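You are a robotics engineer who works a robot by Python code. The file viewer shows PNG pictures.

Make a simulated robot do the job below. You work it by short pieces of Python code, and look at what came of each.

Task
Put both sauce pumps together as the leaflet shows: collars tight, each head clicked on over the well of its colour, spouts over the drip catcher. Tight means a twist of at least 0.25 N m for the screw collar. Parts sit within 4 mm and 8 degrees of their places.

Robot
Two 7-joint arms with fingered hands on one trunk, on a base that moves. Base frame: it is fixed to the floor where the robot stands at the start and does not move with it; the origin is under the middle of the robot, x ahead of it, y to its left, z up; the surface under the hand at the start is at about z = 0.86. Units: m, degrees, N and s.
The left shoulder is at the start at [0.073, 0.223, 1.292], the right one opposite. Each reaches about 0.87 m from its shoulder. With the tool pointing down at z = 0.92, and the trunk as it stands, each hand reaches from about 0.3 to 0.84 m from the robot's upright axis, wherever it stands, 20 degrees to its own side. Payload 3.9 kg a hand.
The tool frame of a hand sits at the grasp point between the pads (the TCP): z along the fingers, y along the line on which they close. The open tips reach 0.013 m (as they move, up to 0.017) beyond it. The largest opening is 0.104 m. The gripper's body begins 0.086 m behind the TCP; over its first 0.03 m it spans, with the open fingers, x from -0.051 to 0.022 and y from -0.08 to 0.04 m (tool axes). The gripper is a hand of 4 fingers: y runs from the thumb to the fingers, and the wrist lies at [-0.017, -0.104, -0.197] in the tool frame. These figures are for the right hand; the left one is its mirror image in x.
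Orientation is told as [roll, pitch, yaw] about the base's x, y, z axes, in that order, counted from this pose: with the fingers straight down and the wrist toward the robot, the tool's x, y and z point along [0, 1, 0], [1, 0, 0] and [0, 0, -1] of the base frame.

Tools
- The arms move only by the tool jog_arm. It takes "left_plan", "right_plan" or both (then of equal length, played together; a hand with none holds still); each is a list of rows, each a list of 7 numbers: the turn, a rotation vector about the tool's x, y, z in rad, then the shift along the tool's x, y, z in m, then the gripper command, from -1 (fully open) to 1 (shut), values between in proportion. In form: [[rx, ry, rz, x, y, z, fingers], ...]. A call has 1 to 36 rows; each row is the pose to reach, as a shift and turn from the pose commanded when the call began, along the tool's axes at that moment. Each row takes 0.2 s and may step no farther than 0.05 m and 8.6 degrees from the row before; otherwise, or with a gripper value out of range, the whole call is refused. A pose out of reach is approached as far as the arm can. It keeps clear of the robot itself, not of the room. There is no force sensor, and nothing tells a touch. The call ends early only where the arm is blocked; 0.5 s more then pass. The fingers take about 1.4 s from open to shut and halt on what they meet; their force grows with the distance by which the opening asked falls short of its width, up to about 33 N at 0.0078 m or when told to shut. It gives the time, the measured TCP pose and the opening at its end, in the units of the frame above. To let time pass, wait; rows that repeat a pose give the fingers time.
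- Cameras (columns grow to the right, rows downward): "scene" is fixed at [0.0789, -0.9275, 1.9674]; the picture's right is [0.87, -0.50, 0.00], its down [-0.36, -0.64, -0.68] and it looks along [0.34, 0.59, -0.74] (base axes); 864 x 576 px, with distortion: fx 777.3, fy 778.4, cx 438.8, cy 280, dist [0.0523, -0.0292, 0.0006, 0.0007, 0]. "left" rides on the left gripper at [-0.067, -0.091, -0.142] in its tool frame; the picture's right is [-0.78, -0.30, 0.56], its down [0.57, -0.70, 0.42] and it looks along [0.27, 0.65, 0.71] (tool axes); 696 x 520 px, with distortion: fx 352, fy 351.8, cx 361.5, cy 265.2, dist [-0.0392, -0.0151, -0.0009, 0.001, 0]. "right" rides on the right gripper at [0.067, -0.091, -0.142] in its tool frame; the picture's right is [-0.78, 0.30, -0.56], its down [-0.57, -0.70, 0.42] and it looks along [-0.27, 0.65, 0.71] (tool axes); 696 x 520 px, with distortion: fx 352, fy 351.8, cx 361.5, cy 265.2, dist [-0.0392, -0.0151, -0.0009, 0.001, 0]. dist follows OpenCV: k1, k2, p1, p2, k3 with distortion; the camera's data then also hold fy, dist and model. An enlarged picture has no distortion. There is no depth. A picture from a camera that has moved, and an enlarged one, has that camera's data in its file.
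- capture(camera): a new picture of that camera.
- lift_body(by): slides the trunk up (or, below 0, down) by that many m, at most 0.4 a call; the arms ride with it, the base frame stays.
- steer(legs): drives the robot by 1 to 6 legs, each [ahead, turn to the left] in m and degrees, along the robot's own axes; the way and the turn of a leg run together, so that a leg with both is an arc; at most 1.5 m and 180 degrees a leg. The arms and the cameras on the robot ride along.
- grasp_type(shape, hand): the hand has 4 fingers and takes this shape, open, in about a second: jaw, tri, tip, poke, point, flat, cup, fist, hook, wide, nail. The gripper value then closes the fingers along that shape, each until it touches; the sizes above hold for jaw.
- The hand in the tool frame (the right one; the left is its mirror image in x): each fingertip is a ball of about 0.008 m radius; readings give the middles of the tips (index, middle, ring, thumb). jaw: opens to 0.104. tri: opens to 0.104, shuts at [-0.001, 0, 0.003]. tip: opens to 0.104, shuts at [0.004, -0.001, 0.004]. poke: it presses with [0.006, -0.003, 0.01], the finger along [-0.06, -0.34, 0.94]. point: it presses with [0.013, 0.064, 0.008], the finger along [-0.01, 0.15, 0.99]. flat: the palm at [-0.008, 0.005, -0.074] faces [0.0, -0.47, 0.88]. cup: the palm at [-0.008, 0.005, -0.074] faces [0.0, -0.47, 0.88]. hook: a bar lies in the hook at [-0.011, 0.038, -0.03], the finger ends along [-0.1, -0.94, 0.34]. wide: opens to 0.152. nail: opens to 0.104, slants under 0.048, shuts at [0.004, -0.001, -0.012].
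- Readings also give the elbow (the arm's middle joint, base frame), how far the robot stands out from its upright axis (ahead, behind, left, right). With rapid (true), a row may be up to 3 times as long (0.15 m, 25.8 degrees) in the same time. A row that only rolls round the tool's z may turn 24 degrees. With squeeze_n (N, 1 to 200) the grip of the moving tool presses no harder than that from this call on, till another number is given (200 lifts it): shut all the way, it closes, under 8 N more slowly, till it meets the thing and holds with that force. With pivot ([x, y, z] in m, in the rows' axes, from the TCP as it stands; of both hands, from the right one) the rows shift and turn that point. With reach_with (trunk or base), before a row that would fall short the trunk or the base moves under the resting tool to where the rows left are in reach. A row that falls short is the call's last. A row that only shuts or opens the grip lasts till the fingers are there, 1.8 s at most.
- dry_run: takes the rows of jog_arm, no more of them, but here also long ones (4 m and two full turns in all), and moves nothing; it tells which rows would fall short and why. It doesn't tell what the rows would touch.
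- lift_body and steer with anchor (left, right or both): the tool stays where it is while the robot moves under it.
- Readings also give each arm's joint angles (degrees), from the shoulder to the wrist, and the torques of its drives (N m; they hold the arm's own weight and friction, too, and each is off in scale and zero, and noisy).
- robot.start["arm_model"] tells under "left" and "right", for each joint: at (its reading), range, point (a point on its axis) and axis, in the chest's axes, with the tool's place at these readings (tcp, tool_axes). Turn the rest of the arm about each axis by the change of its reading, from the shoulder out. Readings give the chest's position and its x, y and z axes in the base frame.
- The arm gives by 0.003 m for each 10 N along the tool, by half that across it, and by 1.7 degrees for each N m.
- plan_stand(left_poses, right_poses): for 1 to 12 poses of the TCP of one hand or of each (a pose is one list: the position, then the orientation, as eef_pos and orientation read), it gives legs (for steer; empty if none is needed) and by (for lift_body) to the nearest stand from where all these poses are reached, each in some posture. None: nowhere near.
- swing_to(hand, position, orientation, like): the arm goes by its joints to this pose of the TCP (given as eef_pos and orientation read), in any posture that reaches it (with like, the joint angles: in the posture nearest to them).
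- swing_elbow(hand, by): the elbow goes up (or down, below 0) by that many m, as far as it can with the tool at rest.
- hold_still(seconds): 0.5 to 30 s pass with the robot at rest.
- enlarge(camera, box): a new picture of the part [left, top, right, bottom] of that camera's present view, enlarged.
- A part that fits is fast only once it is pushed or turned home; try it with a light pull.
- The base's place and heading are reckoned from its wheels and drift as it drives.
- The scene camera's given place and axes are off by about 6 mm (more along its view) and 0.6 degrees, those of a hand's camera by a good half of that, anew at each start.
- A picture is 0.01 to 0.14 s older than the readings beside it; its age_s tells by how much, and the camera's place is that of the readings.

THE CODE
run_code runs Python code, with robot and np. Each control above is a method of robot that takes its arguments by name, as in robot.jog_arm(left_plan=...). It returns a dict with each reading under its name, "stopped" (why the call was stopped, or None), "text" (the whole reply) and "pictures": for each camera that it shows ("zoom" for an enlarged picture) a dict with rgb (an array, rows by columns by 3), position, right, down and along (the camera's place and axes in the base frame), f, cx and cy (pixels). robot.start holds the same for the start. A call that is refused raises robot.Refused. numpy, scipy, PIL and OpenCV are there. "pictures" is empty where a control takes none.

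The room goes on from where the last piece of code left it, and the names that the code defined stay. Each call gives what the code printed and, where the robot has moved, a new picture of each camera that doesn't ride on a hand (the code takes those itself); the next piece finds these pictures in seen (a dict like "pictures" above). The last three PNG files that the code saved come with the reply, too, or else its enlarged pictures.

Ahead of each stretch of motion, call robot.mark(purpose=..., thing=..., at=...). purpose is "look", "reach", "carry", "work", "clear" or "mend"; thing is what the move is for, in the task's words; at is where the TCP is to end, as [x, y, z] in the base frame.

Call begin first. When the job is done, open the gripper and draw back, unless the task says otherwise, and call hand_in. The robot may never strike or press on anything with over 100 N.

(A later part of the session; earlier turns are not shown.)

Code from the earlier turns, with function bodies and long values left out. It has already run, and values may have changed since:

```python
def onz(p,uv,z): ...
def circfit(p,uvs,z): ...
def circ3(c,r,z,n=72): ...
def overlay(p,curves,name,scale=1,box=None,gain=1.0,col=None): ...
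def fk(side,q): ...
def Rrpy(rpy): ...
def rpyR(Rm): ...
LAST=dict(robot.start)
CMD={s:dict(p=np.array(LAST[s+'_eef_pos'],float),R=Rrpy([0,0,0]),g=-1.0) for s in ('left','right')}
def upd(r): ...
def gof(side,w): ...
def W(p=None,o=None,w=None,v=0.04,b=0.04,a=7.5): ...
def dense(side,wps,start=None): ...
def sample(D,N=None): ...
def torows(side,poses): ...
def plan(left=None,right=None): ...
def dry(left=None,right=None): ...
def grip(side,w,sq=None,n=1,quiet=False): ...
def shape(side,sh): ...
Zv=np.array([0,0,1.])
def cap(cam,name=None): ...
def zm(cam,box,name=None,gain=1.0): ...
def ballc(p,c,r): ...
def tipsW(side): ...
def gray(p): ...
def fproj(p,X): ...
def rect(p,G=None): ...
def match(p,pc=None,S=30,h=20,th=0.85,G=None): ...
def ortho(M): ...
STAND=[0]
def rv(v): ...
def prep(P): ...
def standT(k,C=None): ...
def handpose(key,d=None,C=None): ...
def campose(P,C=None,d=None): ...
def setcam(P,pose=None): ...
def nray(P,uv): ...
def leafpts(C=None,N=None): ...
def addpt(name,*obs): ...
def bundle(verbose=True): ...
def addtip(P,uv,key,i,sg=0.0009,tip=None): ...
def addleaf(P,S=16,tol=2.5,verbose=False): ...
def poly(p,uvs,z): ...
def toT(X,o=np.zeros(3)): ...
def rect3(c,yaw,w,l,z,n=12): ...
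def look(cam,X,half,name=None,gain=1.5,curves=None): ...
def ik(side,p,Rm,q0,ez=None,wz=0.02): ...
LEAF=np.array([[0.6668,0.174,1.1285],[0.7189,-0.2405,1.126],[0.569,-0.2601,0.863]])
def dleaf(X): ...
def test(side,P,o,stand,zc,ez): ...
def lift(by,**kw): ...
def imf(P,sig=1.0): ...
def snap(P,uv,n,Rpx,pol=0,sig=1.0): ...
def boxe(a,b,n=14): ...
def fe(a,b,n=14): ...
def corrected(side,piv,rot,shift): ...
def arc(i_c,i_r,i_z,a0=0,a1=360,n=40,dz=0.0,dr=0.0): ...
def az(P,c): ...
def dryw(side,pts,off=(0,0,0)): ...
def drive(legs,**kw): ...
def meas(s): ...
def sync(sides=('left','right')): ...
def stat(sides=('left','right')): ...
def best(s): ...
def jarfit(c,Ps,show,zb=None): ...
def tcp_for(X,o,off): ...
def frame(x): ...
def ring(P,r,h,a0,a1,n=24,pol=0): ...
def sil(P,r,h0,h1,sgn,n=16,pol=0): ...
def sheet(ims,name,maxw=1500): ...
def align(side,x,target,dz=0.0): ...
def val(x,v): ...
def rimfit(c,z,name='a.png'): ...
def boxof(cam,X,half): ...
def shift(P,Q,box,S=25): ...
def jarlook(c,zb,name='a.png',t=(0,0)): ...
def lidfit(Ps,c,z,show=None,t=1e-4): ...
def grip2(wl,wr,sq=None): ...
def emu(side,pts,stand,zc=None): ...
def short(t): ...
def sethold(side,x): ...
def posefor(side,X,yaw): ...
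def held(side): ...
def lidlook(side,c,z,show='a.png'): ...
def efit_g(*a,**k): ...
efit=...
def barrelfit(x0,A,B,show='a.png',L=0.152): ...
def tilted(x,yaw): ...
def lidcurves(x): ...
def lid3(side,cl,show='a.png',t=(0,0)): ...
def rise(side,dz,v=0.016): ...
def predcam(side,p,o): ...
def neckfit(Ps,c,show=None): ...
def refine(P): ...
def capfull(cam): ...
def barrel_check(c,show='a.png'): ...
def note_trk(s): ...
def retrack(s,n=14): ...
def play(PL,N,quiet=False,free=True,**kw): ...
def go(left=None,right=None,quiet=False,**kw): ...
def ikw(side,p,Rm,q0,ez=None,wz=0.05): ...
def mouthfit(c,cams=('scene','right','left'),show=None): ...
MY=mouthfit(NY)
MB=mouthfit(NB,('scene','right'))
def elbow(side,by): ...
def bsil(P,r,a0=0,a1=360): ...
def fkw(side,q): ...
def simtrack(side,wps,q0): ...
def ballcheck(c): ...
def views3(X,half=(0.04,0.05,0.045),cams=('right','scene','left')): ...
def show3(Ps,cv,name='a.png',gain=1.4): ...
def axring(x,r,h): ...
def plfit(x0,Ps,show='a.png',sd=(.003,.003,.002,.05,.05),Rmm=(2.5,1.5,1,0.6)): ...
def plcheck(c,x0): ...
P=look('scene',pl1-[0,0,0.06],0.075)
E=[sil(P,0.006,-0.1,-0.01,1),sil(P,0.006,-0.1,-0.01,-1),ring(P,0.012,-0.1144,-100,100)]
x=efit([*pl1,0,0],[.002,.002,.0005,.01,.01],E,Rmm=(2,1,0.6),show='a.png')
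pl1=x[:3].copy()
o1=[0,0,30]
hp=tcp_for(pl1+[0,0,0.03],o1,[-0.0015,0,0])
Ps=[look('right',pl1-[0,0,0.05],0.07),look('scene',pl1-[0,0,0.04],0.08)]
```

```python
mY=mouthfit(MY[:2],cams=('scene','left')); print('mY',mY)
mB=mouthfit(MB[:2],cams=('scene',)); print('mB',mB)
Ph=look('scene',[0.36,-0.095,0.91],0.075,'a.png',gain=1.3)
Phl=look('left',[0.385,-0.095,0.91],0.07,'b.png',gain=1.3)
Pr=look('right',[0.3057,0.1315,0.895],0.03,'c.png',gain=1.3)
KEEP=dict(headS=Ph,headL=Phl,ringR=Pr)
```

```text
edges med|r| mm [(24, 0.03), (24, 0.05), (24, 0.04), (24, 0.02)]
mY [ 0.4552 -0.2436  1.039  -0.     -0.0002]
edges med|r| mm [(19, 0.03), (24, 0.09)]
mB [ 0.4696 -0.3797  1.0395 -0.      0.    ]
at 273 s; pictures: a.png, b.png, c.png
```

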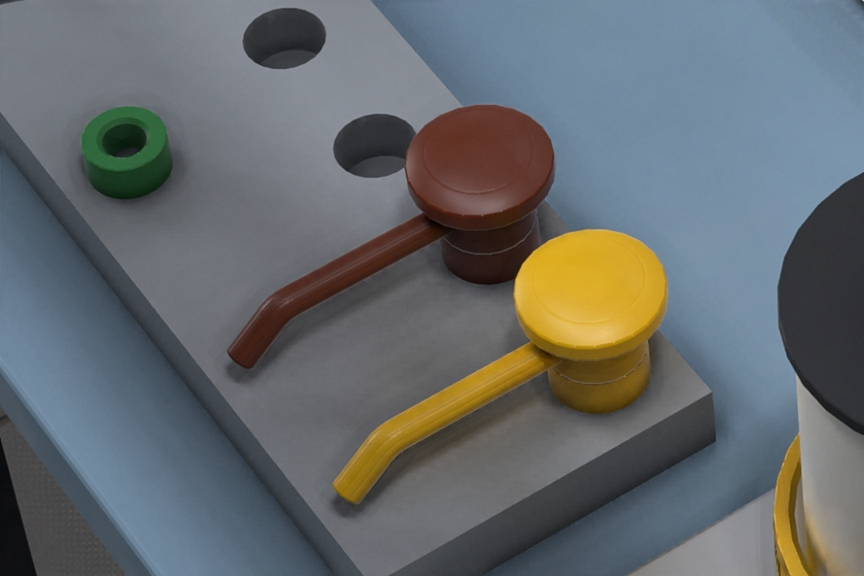

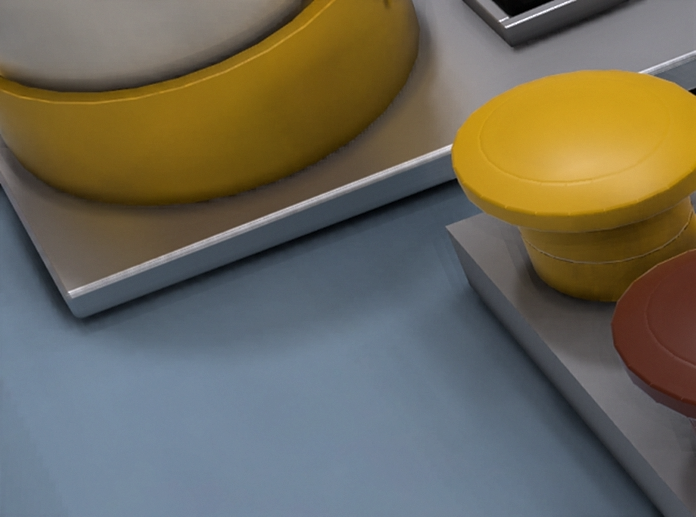

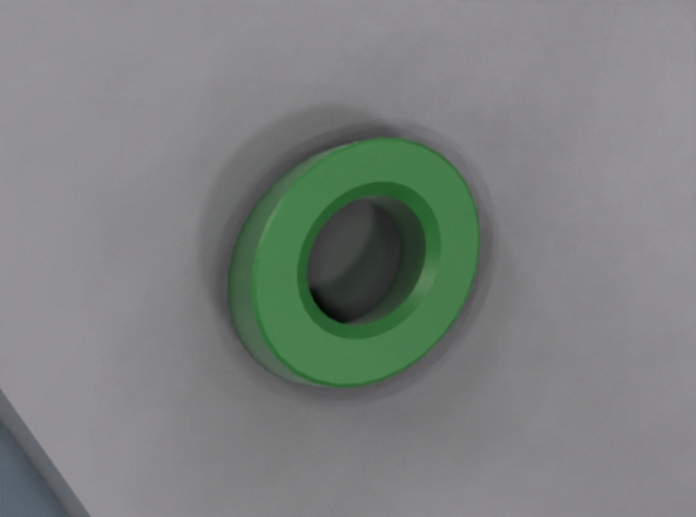

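```python
gp=tcp_for(pl1-[0,0,0.02],o1,[-0.0015,0,0])
go(right=[W(gp,o1,w=0.03,v=0.012)])
p,Rm=best('right'); print('rod in tool mm',Rm.T@(pl1-[0,0,0.02]-p)*1e3)
print(LAST['right_fingertips'])
```

```text
right pos [0.3577 0.1517 0.9785] o [ 0.1 -0.1 30. ] w 0.0293 err mm [1.6 0.4 0.9] deg [ 0.1 -0.  -0. ]
   q [65.4, -13.4, -104.1, 63.7, 26.3, -50.8, 83.9] elbow [0.1987, -0.2351, 1.3015] tau [10.74, -2.7, 6.32, 3.69, -1.2, -0.03, 0.09]
t 275.1 chest z 1.4395 stopped None
rod in tool mm [-1.304  -1.6317 -0.2022]
[[0.0085, 0.0235, 0.0038], [-0.0114, 0.0225, 0.0042], [-0.0294, -0.0065, -0.0536], [-0.0005, -0.024, 0.0028]]
at 275 s; pictures: scene
```

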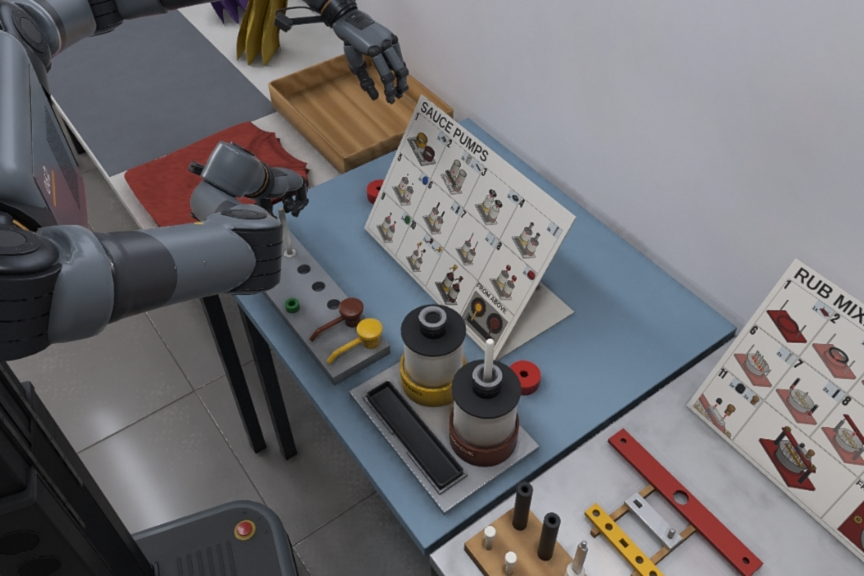

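```python
grip('right',0.0,14)
robot.mark(purpose='carry',thing='plunger',at=[float(MY[0]),float(MY[1]),1.098])
go(right=[W(CMD['right']['p']+[0,0,0.035],v=0.01)])
x0=np.r_[pl1+[0,0,0.035],0,0]
Ps=[look('right',x0[:3]-[0,0,0.085],0.055),look('scene',x0[:3]-[0,0,0.105],0.06)]
x=plfit(x0,Ps,sd=(.003,.003,.002,.06,.06),Rmm=(5,3,1.5,1,0.6))
```

```text
right pos [0.358  0.1514 0.9785] o [ 0.1 -0.1 29.9] w 0.0025 err mm [1.9 0.1 0.9] deg [ 0.1 -0.  -0.1]
   q [65.4, -13.4, -104.1, 63.8, 26.2, -50.8, 83.9] elbow [0.1987, -0.2351, 1.3015] tau [10.7, -2.87, 6.51, 3.23, -1.16, 0.14, 0.03]
t 276.6 chest z 1.4395 stopped None
   tips [[0.0068, 0.0064, 0.0047], [-0.0108, 0.0079, 0.0035], [-0.0304, -0.0066, -0.0555], [0.001, -0.0122, 0.0033]]
right pos [0.3553 0.1505 1.014 ] o [ 0.2 -0.1 30. ] w 0.0012 err mm [-0.8 -0.8  1.4] deg [ 0.2  0.  -0. ]
   q [68.1, -10.4, -99.9, 70.9, 27.7, -55.5, 82.3] elbow [0.2109, -0.2429, 1.3137] tau [12.06, -1.27, 7.2, 3.93, -1.3, -0.02, 0.06]
t 278.1 chest z 1.4395 stopped None
edges med|r| mm [(7, 0.16), (4, 0.15), (18, 0.13), (11, 0.16), (6, 0.04), (3, 0.12), (3, 0.04), None, (3, 0.22), (1, 0.01)]
[ 0.3574  0.1451  1.0311 -0.0051 -0.0295] [-0.2903 -1.6893] tip [0.3581 0.1491 0.8972]
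at 278 s; pictures: scene, a.png
```

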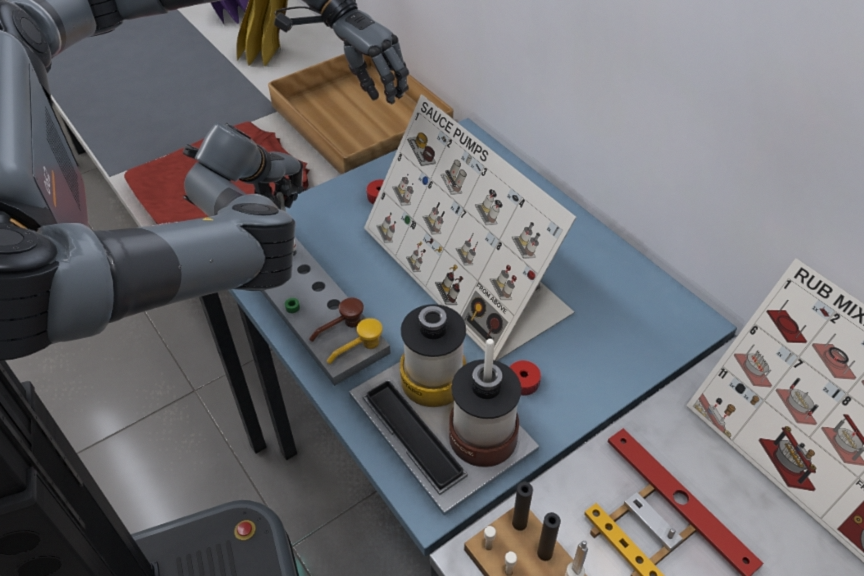

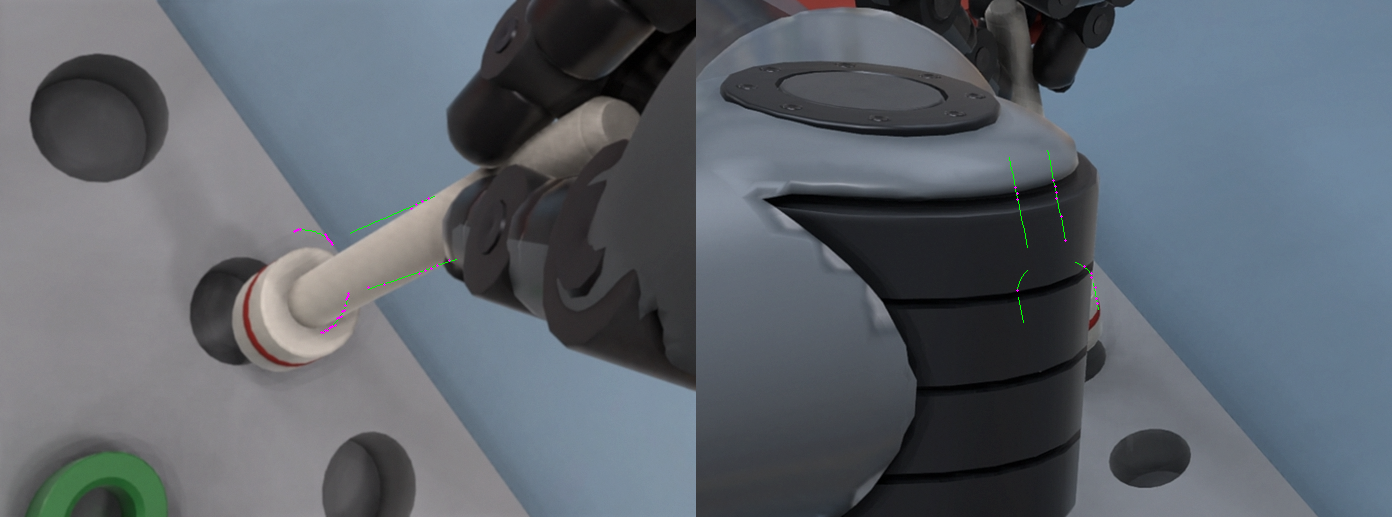

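```python
P=Ps[0]; p,Rm=best('right'); G=p+Rm@np.array([-0.002,-0.002,0.004])
tipc=onz(P,(309,305),1.0326-0.1144); a=(G-tipc); a/=np.linalg.norm(a); top=tipc+a*0.1144
x=plfit(np.r_[top,a[:2]/a[2]],[P],sd=(.002,.002,.002,.03,.03),Rmm=(2,1.2,0.8,0.6))
sethold('right',x); print(LAST['right_fingertips'])
```

```text
edges med|r| mm [(13, 0.04), (16, 0.03), (24, 0.12), (23, 0.05)]
[0.3569 0.1491 1.0327 0.0018 0.0412] [0.1014 2.361 ] tip [0.3566 0.1435 0.8988]
in hand [ -1.3722  -1.1269 -19.9315] [ 0.038   0.0239 -0.999 ]
[[0.0071, 0.0045, 0.0042], [-0.0108, 0.0079, 0.0035], [-0.03, -0.0056, -0.0647], [0.001, -0.0122, 0.0033]]
at 278 s; pictures: a.png
```

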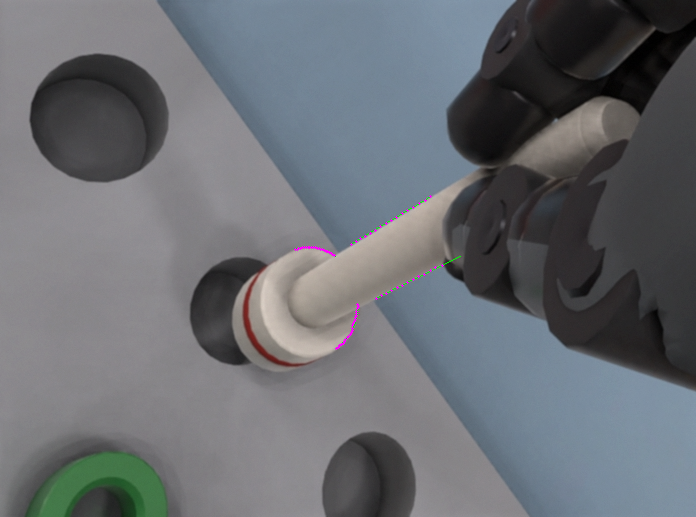

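```python
MY=np.array([0.4550,-0.2439]); 
pa,Ra=posefor('right',[0.365,0.09,1.15],24); pb,Rb=posefor('right',[0.43,-0.15,1.21],9); pc,Rc_=posefor('right',[*MY,1.21],5); pd,Rd=posefor('right',[*MY,1.189],5)
go(right=[W(pa,Ra,v=0.035,b=0.05),W(pb,Rb,v=0.04,b=0.05),W(pc,Rc_,v=0.03,b=0.012),W(pd,Rd,v=0.008)])
x0=held('right'); x,tip,m=plcheck(MY,x0)
```

```text
right pos [ 0.4564 -0.2418  1.1698] o [ 2.1 -1.3  5. ] w 0.0006 err mm [ 0.  -0.1  0.6] deg [-0.1  0.1  0. ]
   q [62.8, 59.2, -77.8, 122.0, 36.3, -61.9, 75.9] elbow [0.1447, -0.557, 1.4037] tau [14.13, 4.32, 8.5, 3.45, -1.36, 0.23, 0.07]
t 281.8 chest z 1.4402 stopped None
edges med|r| mm [(16, 0.1), (16, 0.03), (23, 0.08), (24, 0.04), (14, 0.19), (14, 0.08), (4, 0.07), (6, 0.08), (8, 0.11), (8, 0.3), (11, 0.2), (16, 0.1), (6, 0.13), (6, 0.07), (8, 0.1), (8, 0.28)]
[ 0.4592 -0.2463  1.1897  0.0286 -0.0343] [ 1.6371 -1.9646] tip [ 0.4554 -0.2417  1.0558]
edges med|r| mm [(10, 0.19), (24, 0.06), (23, 0.04), None, (10, 0.12), (9, 0.2), (9, 0.1), (10, 0.13), (10, 0.06)]
mouth [ 0.4551 -0.2436  1.039 ] tip-mouth mm [ 0.2811  1.8819 16.7893]
at 282 s; pictures: scene, a.png
```

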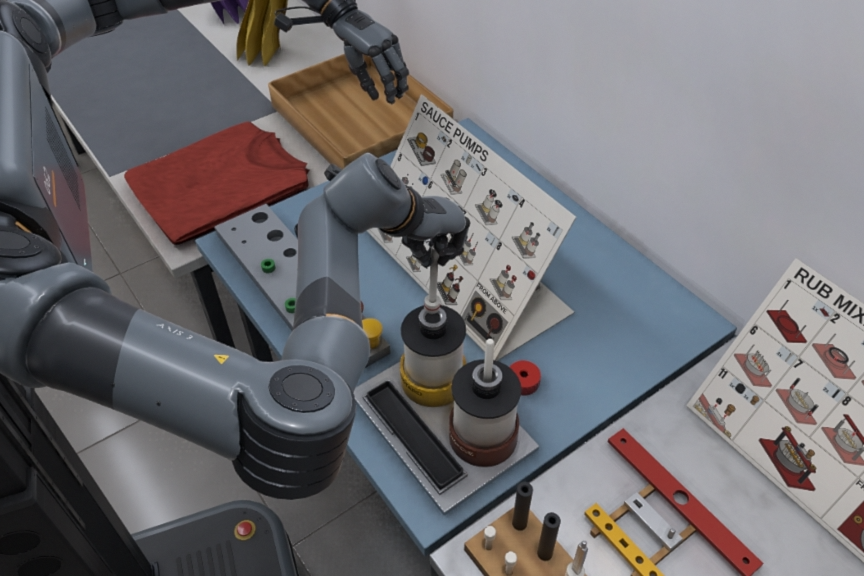

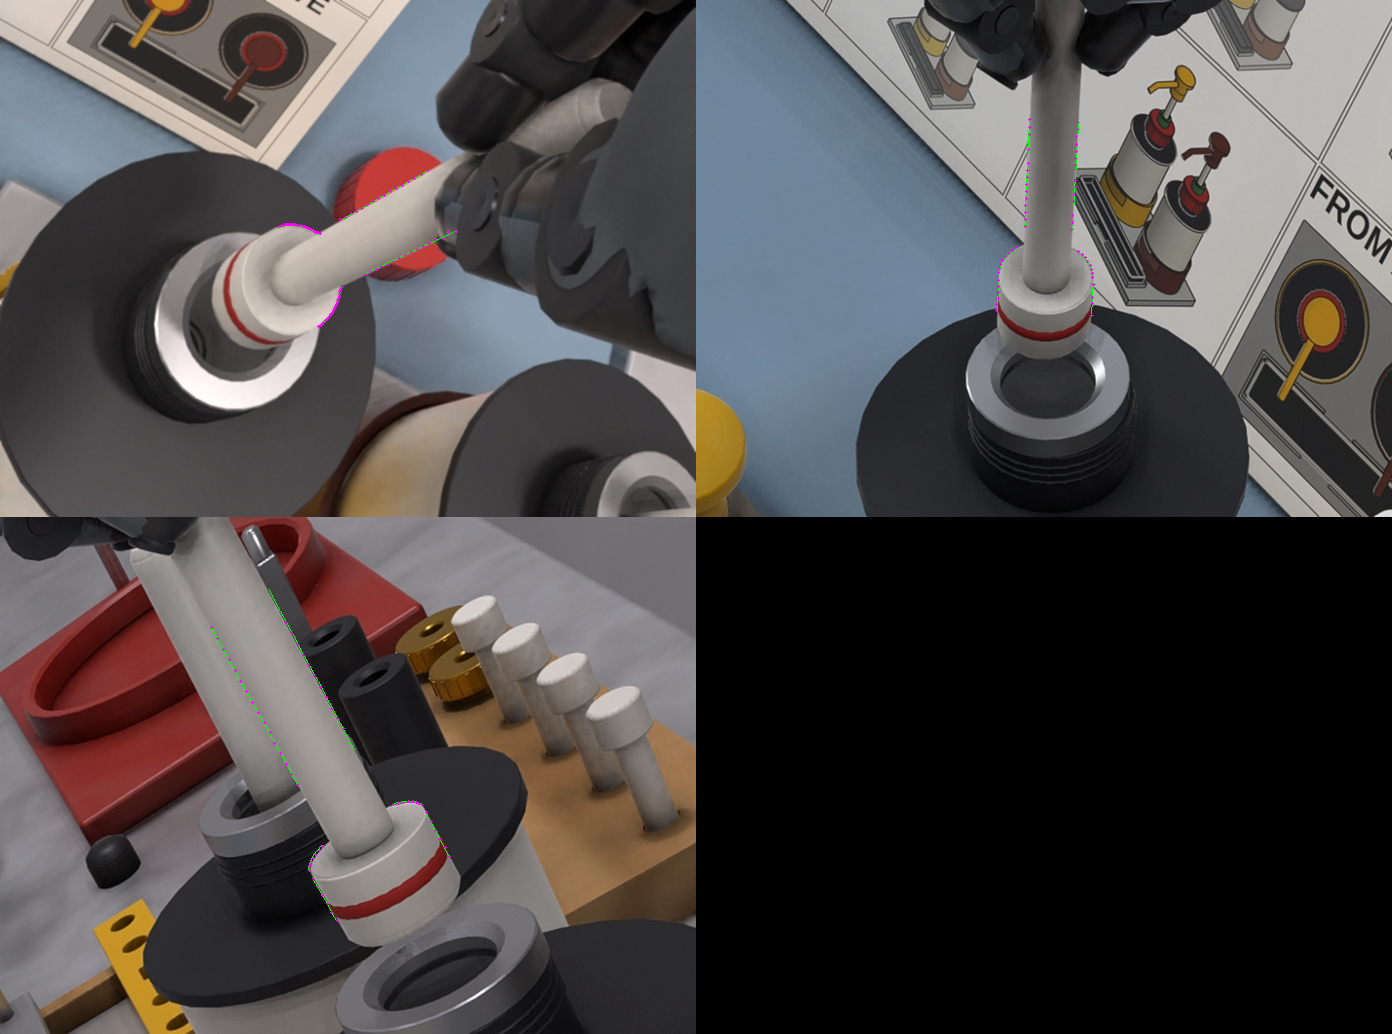

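```python
p,Rm=align('right',x,m[:2],-0.012)
go(right=[W(p,Rm,v=0.006)])
x,tip,m=plcheck(MY,np.r_[m[:2],x[2]-0.012,0,0])
```

```text
right pos [ 0.4542 -0.2391  1.1573] o [ 0.5 -2.8  5.2] w 0.0 err mm [1.3 0.5 0.4] deg [0.4 0.1 0.2]
   q [61.4, 57.8, -79.3, 121.8, 31.0, -62.8, 77.6] elbow [0.145, -0.5562, 1.394] tau [13.28, 5.22, 8.63, 4.15, -1.38, 0.06, 0.11]
t 282.9 chest z 1.4402 stopped None
edges med|r| mm [(13, 0.13), (16, 0.03), (19, 0.32), (23, 0.08), (14, 0.29), (14, 0.05), (5, 0.19), (6, 0.09), (4, 0.11), (8, 0.29), (16, 0.11), (16, 0.14), (5, 0.07), (6, 0.01), (8, 0.16), (8, 0.07)]
[ 0.4561 -0.2432  1.1764 -0.0116 -0.0108] [-0.6649 -0.6186] tip [ 0.4577 -0.2418  1.0425]
edges med|r| mm [(8, 0.17), (24, 0.06), (23, 0.05), None, (10, 0.14), (8, 0.21), (10, 0.08), (10, 0.13), (10, 0.09)]
mouth [ 0.4551 -0.2436  1.039 ] tip-mouth mm [2.6444 1.8326 3.4285]
at 283 s; pictures: scene, a.png
```

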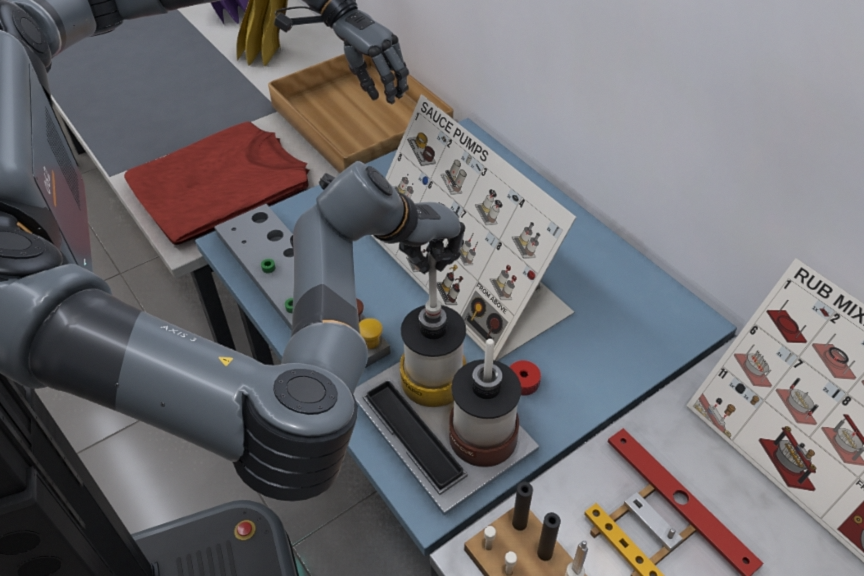

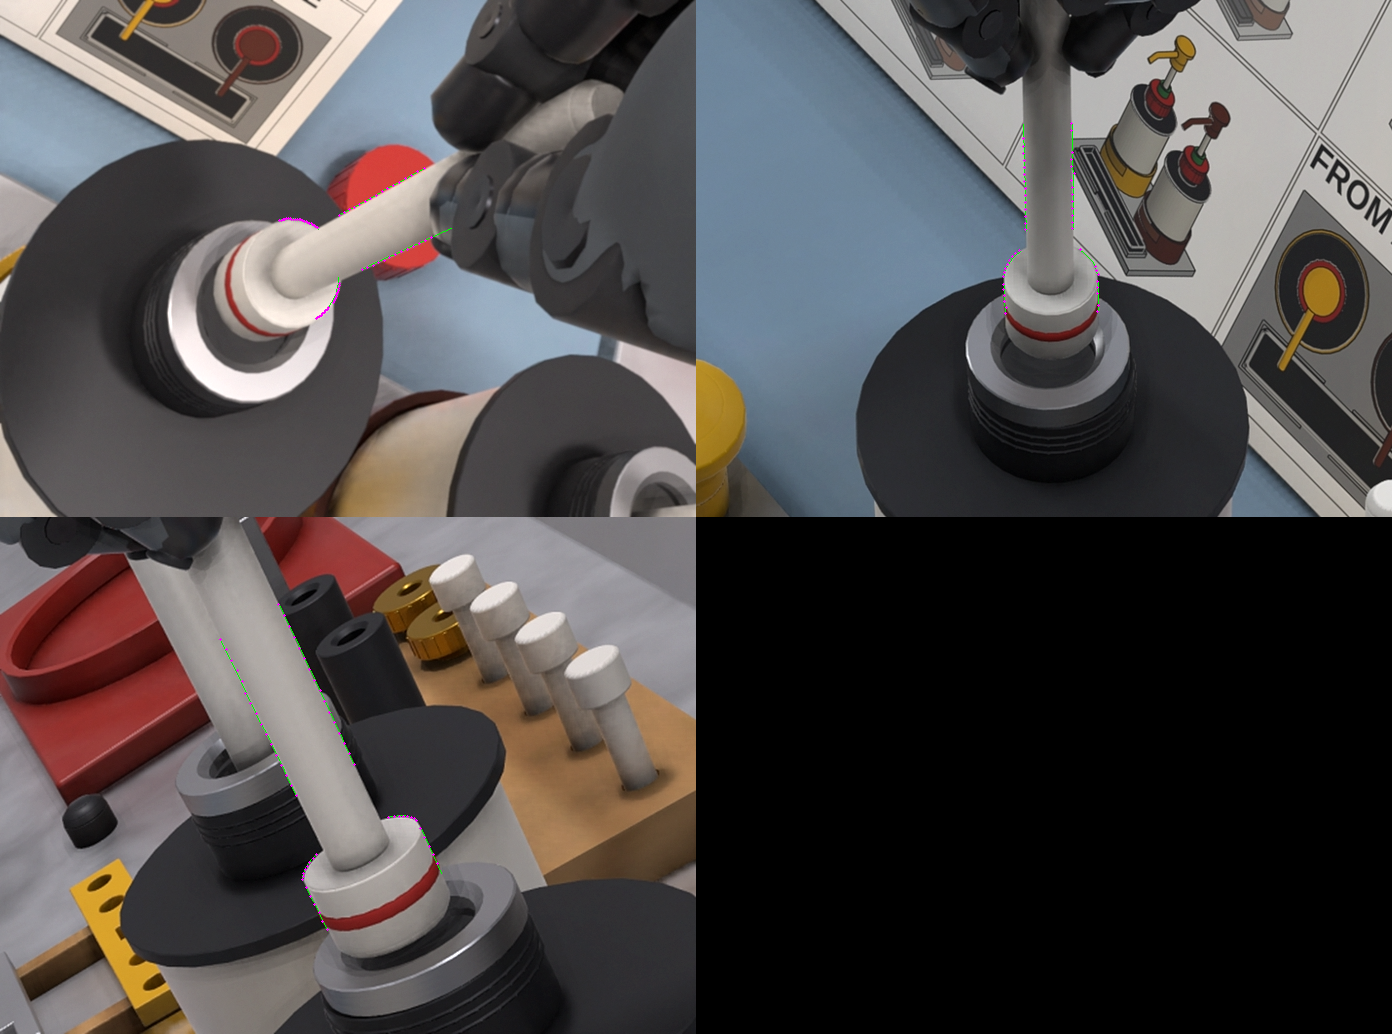

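```python
a=frame(x)[2]; rot=np.cross(a,Zv)*0.6
p,Rm=corrected('right',tip,rot,np.array([-0.0020,-0.0012,-0.001]))
go(right=[W(p,Rm,v=0.003,b=0),W(p-[0,0,0.012],Rm,v=0.004)])
x0=np.r_[m[:2],x[2]-0.013,0,0]
Ps=[look('right',x0[:3]-[0,0,0.085],0.055),look('scene',x0[:3]-[0,0,0.105],0.06),look('left',x0[:3]-[0,0,0.10],0.06)]
x=plfit(x0,Ps)
```

```text
right pos [ 0.4523 -0.2407  1.1446] o [ 0.  -2.6  5.1] w 0.0 err mm [ 0.6 -0.6  0.6] deg [ 0.3 -0.2  0. ]
   q [61.0, 57.3, -81.0, 120.8, 29.4, -61.9, 78.3] elbow [0.1431, -0.5522, 1.3942] tau [14.22, 5.24, 8.39, 4.12, -1.31, 0.14, 0.07]
t 284.2 chest z 1.4412 stopped None
edges med|r| mm [(15, 0.16), (16, 0.02), (22, 0.04), (24, 0.12), (15, 0.3), (15, 0.17), (5, 0.13), (5, 0.05), (8, 0.13), (8, 0.23), (16, 0.11), (16, 0.1), (4, 0.24), (6, 0.12), (7, 0.08), (8, 0.16)]
[ 0.4548 -0.245   1.1632 -0.0029 -0.0031] [-0.1665 -0.1755] tip [ 0.4552 -0.2446  1.0292]
at 284 s; pictures: scene, a.png
```

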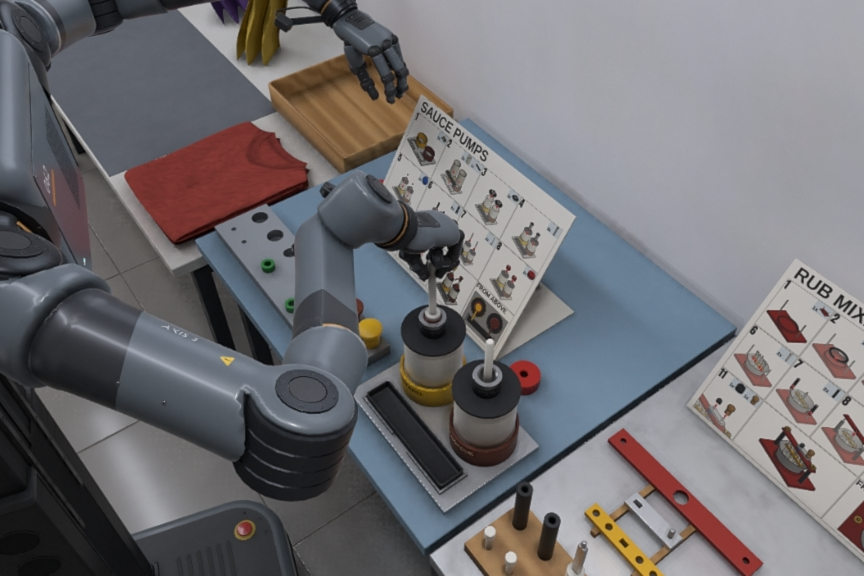

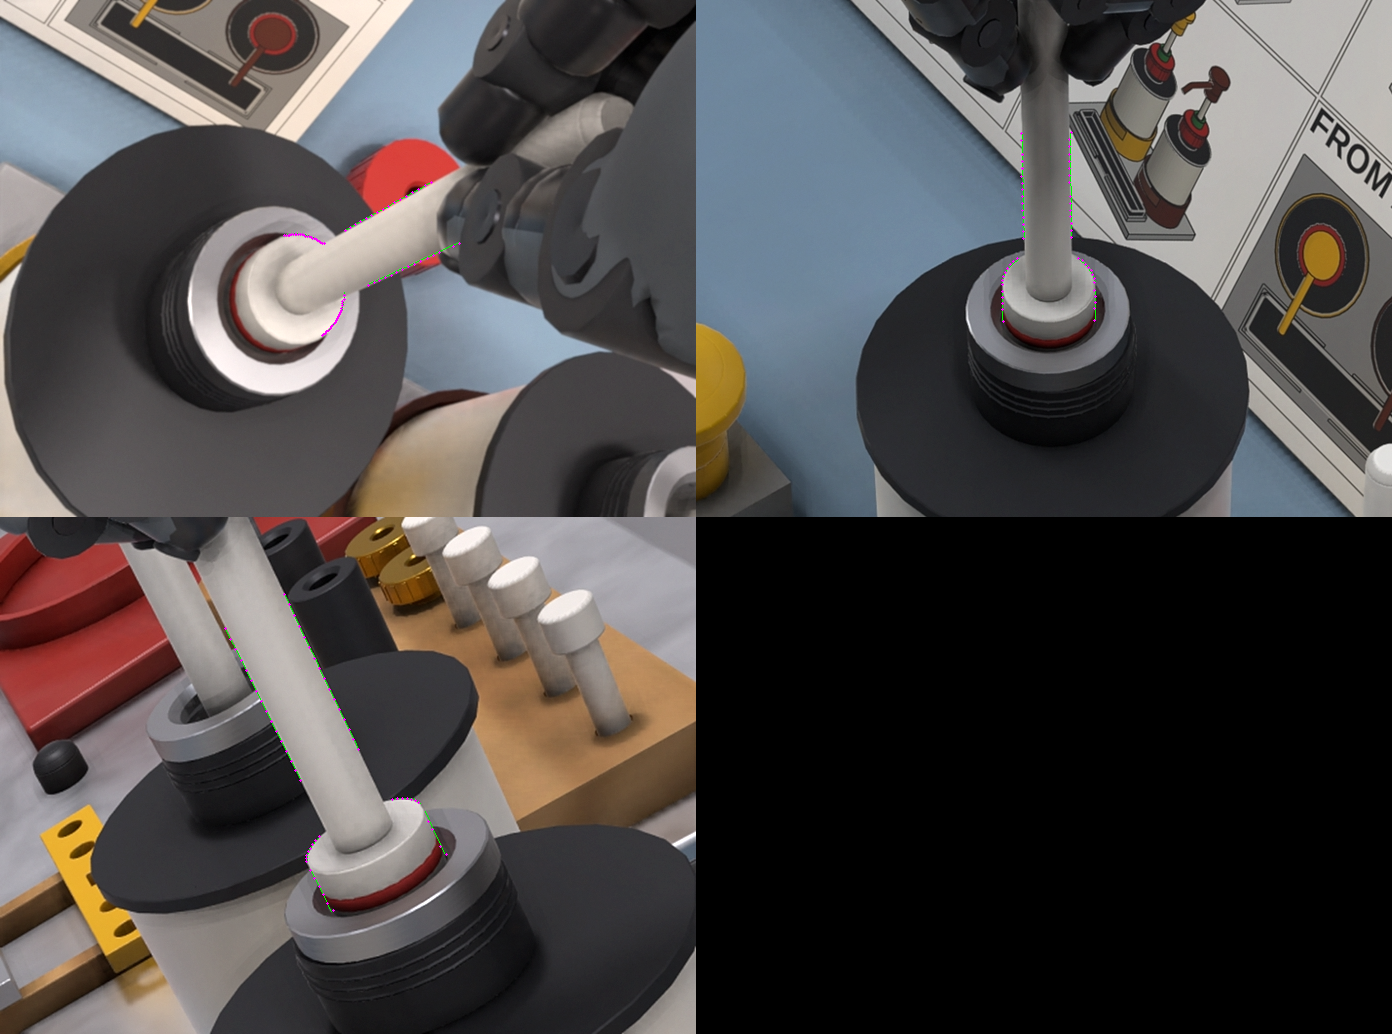

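```python
go(right=[W(CMD['right']['p']+[0.0002,0.001,-(x[2]-1.1168)],v=0.008)])
robot.mark(purpose='clear',thing='plunger',at=list(map(float,CMD['right']['p']+[0,0,0.05])))
grip('right',0.04)
def rodfit(c,cams=('scene','left','right'),show='a.png',z=1.118,h0=-0.065,h1=-0.035):
    Ps=[look(cam,[*c[:2],1.08],0.06) for cam in cams]; E=[]
    for P in Ps: E+=[sil(P,0.006,h0,h1,1),sil(P,0.006,h0,h1,-1)]
    x=efit([*c[:2],z,0,0],[.003,.003,.0001,.03,.03],E,Rmm=(2.5,1.5,1,0.6),show=show,gain=1.2); print(x,np.degrees(x[3:5])); return x,Ps
Ps=[look(c,[*MY,1.09],0.06) for c in ('scene','left','right')]
show3(Ps,[axring(np.r_[MY,1.118,0,0],0.006,-0.002),axring(np.r_[MB[:2],1.118,0,0],0.006,-0.002)],'a.png',gain=1.2)
```

```text
right pos [ 0.452  -0.2395  1.0975] o [ 0.  -2.6  5.1] w 0.0003 err mm [ 0.1 -0.4 -0.1] deg [ 0.3 -0.2  0. ]
   q [56.4, 53.9, -83.1, 115.9, 22.8, -59.1, 79.9] elbow [0.1414, -0.5427, 1.3686] tau [13.12, 4.71, 7.98, 4.76, -1.15, 0.19, 0.0]
t 286.2 chest z 1.4412 stopped None
right pos [ 0.4522 -0.2388  1.0976] o [ 0.  -2.6  5.1] w 0.0397 err mm [0.3 0.3 0. ] deg [ 0.3 -0.2  0. ]
   q [56.4, 53.8, -83.1, 115.9, 22.7, -59.1, 79.9] elbow [0.1414, -0.5427, 1.3686] tau [14.01, 4.61, 8.13, 4.44, -1.19, 0.09, 0.03]
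t 287.8 chest z 1.4412 stopped None
   tips [[0.0094, 0.0277, 0.0044], [-0.0103, 0.0283, 0.0041], [-0.0297, -0.0068, -0.0543], [-0.0007, -0.0283, 0.0032]]
at 288 s; pictures: scene, a.png
```

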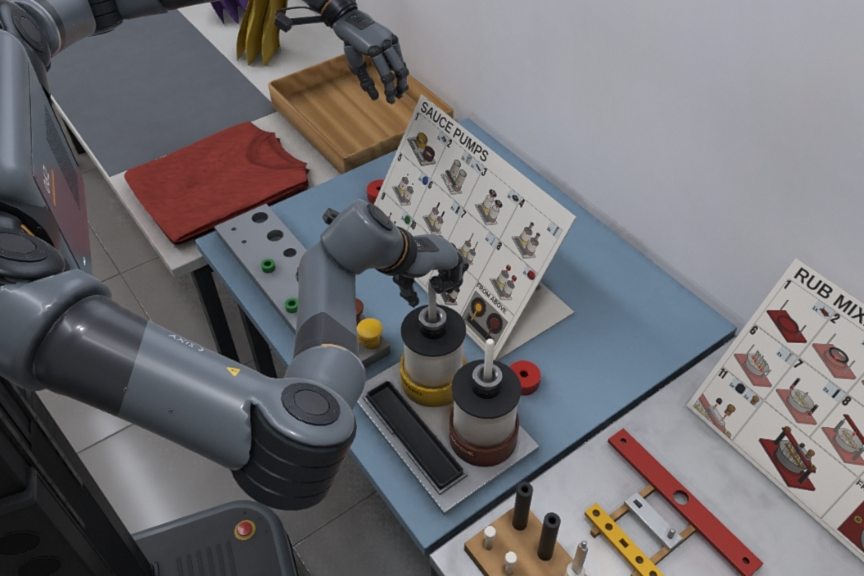

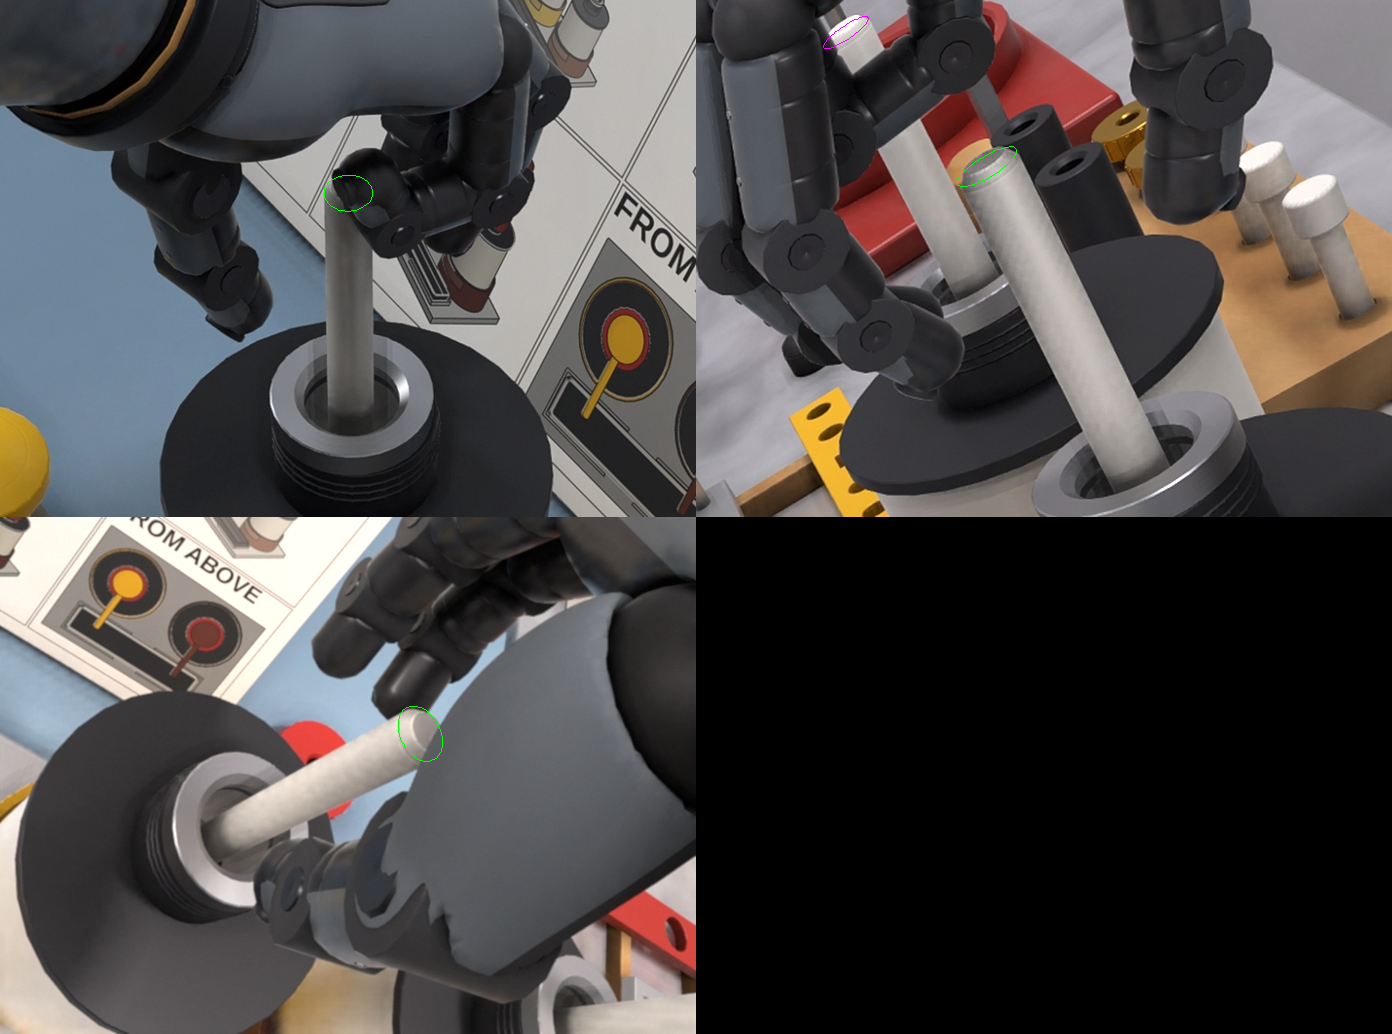

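```python
p,Rm=best('right'); T=lambda v:p+np.atleast_2d(v)@Rm.T
cv=[T([[0,0,0],[0,0,-0.1]])]+[T([[0,-0.01,z],[0,0.01,z]]) for z in (-0.06,-0.07,-0.08,-0.09)]+[T([[-0.008,0.005,-0.074]])]
P=look('left',T([0,0,-0.06])[0],0.085,'a.png',gain=2.2,curves=cv)
P=look('scene',T([0,0,-0.06])[0],0.085,'b.png',gain=2.2,curves=cv)
P=look('scene',[0.589,-0.319,0.884],0.13,'c.png',gain=1.3,curves=[circ3([0.589,-0.319],0.0284,0.884),LEAF[[0,1,2]]])
```

```text
at 288 s; pictures: a.png, b.png, c.png
```

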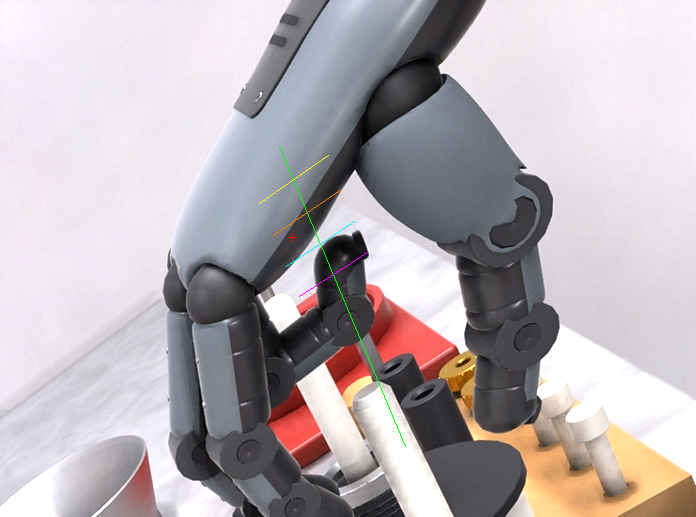

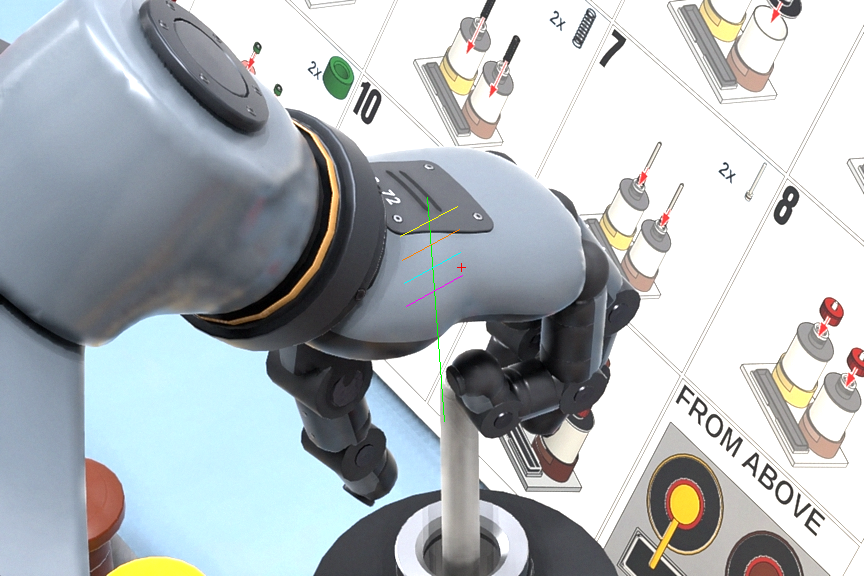

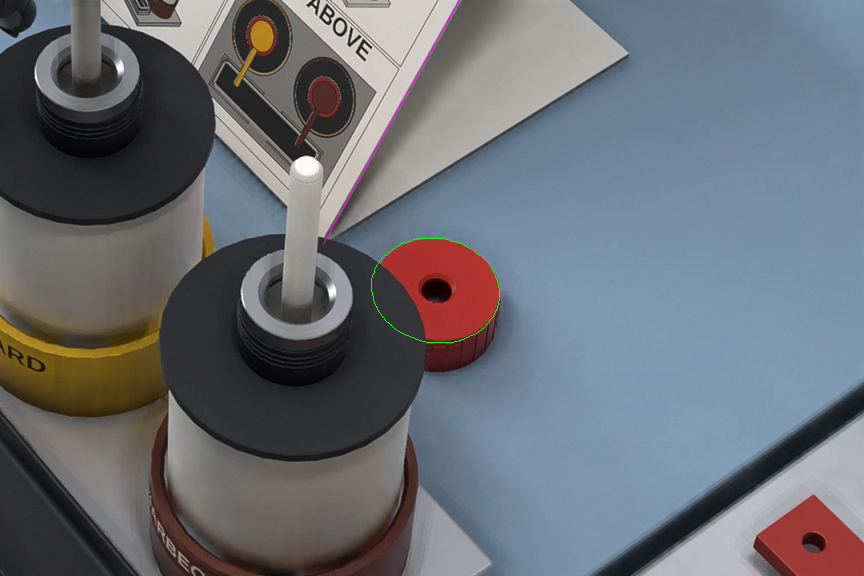

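```python
print({k:v for k,v in LAST.items() if 'stand' in k or 'base' in k or 'chest' in k})
print(LAST['text'][:1500])
def handsph(side,w):
    t=w/2+0.008; S=[]
    def cap_(a,b,r,n=4):
        for u in np.linspace(0,1,n): S.append([*(np.array(a)*(1-u)+np.array(b)*u),r if np.ndim(r)==0 else r[0]*(1-u)+r[1]*u])
    for x in (0.0105,-0.011):
        cap_([x,t,0.004],[x,t*0.75+0.017,-0.03],(0.0095,0.011)); cap_([x,t*0.75+0.017,-0.03],[x,0.027,-0.076],0.0115)
    cap_([-0.033,0.027,-0.074],[-0.033,0.022,-0.032],0.0115); cap_([-0.033,0.022,-0.032],[-0.03,-0.007,-0.04],0.011); cap_([-0.03,-0.007,-0.04],[-0.03,-0.007,-0.056],0.01)
    cap_([0,-t,0.004],[0,-t*0.75-0.022,-0.035],(0.0095,0.012)); cap_([0,-t*0.75-0.022,-0.035],[0,-0.035,-0.088],(0.013,0.02))
    for x in (0.005,-0.014,-0.034): cap_([x,0.018,-0.085],[x*0.6-0.006,-0.04,-0.125],(0.016,0.022),5)
    cap_([-0.017,-0.055,-0.135],[-0.017,-0.104,-0.197],(0.038,0.052),5)
    cap_([0.067,-0.091,-0.142],[0.071,-0.101,-0.153],0.022,2); cap_([0.067,-0.1,-0.155],[0.0,-0.07,-0.15],0.008,5)
    S=np.array(S)
    if side=='left': S[:,0]*=-1
    return S
def sphcurves(P,C,r):
    out=[]; t=np.linspace(0,2*np.pi,25)[:,None]
    for c,rr in zip(C,r):
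        d=c-P['position']; d/=np.linalg.norm(d); e1=np.cross(d,Zv); e1/=np.linalg.norm(e1); e2=np.cross(d,e1); out.append(c+rr*(np.cos(t)*e1+np.sin(t)*e2))
    return out
def armpts(side):
    Rs,ts=standT(STAND[0]); return (fk(side,LAST[side+'_joint angles'])[2]@np.array(LAST['chest axes'])+LAST['chest position'])@Rs.T+ts
S=handsph('right',0.04); p,Rm=best('right'); C=p+S[:,:3]@Rm.T; A=armpts('right'); print(A)
C2=np.r_[C,np.linspace(A[5],A[3],6)]; r2=np.r_[S[:,3],[0.048]*6]
for cam,nm,h in (('left','a.png',0.2),('scene','b.png',0.2)):
    P=look(cam,p+[-0.06,0,0.1],h); overlay(P,sphcurves(P,C2,r2),nm,gain=1.5,col=[(0,255,0)])
```

```text
{'stands out': [0.643, 0.24, 0.553, 0.472], 'chest position': [-0.0787, -0.097, 1.4412], 'chest axes': [[0.9849, -0.1732, -0.0002], [0.1732, 0.9849, -0.0001], [0.0002, 0.0001, 1.0]]}
t: 287.8
left_eef_pos: [0.5621, 0.109, 1.201]
left_orientation: [0.1, -21.8, -70.3]
left_width: 0.0336
left_shape: tri
left_fingertips: [[-0.0086, 0.0238, 0.004], [0.0113, 0.0256, 0.0042], [0.0303, -0.0071, -0.0541], [-0.0007, -0.0254, 0.0028]]
left_joint angles: [22.5, 69.5, -16.0, 91.6, 119.0, -58.5, -57.8]
left_joint torques: [11.66, 15.59, 6.98, 2.15, 0.15, 0.26, -0.21]
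left_elbow: [0.1785, 0.3499, 1.3587]
right_eef_pos: [0.4514, -0.2403, 1.0976]
right_orientation: [0.0, -2.6, 4.8]
right_width: 0.0397
right_shape: tri
right_fingertips: [[0.0094, 0.0277, 0.0044], [-0.0103, 0.0283, 0.0041], [-0.0297, -0.0068, -0.0543], [-0.0007, -0.0283, 0.0032]]
right_joint angles: [56.4, 53.8, -83.1, 115.9, 22.7, -59.1, 79.9]
right_joint torques: [14.01, 4.61, 8.13, 4.44, -1.19, 0.09, 0.03]
right_elbow: [0.1414, -0.5427, 1.3686]
right joints allow a turn about the tool's z of: [110.0, -50.0]
trunk travel left (down, up): [-0.893, 0.047]
robot x, y, heading: [-0.0794, -0.098, -9.9]
stands out: [0.643, 0.24, 0.553, 0.472]
chest position: [-0.0787, -0.097, 1.4412]
chest axes: [[0.9849, -0.1732, -0.0002], [0.1732, 0.9849, -0.0001], [0.0002, 0.0001, 1.0]]
[[-0.0356 -0.2613  1.4413]
 [-0.0299 -0.33    1.4501]
 [ 0.017  -0.3996  1.4286]
 [ 0.1465 -0.5448  1.3649]
 [ 0.2094 -0.4624  1.3197]
 [ 0.3414 -0.2647  1.289 ]
 [ 0.3764 -0.2614  1.2467]]
at 288 s; pictures: a.png, b.png
```

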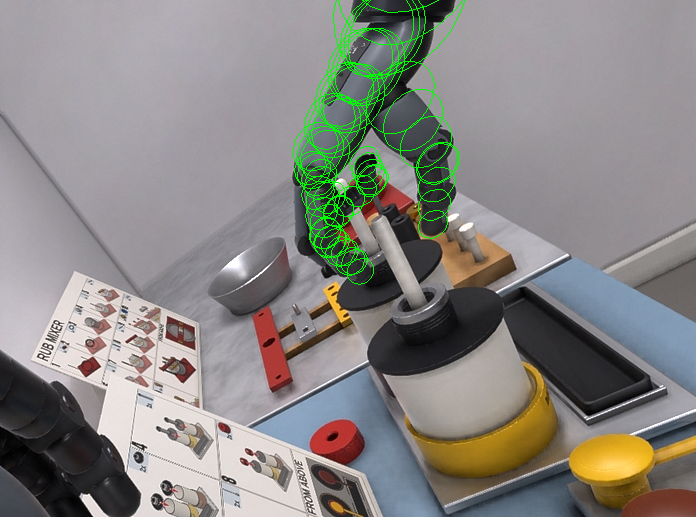

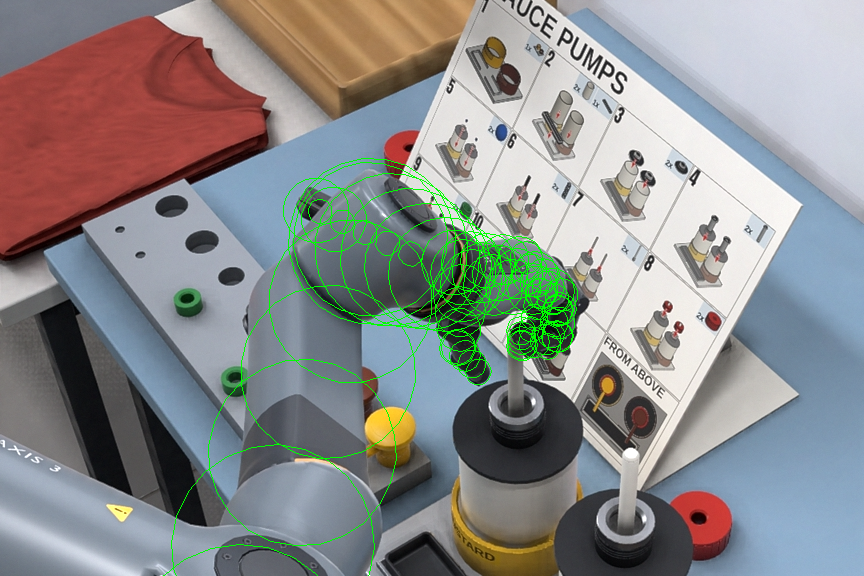

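```python
P=look('left',p+[0.01,0,0.02],0.07); overlay(P,sphcurves(P,C2[:44],r2[:44]),'a.png',gain=2.0,col=[(0,255,0)])
Ps=[look('scene',[0.589,-0.319,0.875],0.04),look('left',[0.589,-0.319,0.875],0.04),look('right',[0.589,-0.319,0.875],0.04)]
x0=np.array([0.589,-0.319,0.884,0,0])
show3(Ps,[axring(x0,0.0284,0),axring(x0,0.0284,-0.024),axring(x0,0.0065,0),axring(x0,0.0085,0)],'b.png',gain=1.3)
P=capfull('scene')
for uv in [(196,238),(427,553),(736,329)]: print(onz(P,uv,0.86))
for uv in [(289,458),(258,450)]: print('leg foot',onz(P,uv,0.0))
```

```text
[0.2153 0.3047 0.86  ]
[ 0.2996 -0.4984  0.86  ]
[ 0.9882 -0.4155  0.86  ]
leg foot [0.2668 0.263  0.    ]
leg foot [0.2005 0.3312 0.    ]
at 288 s; pictures: a.png, b.png
```

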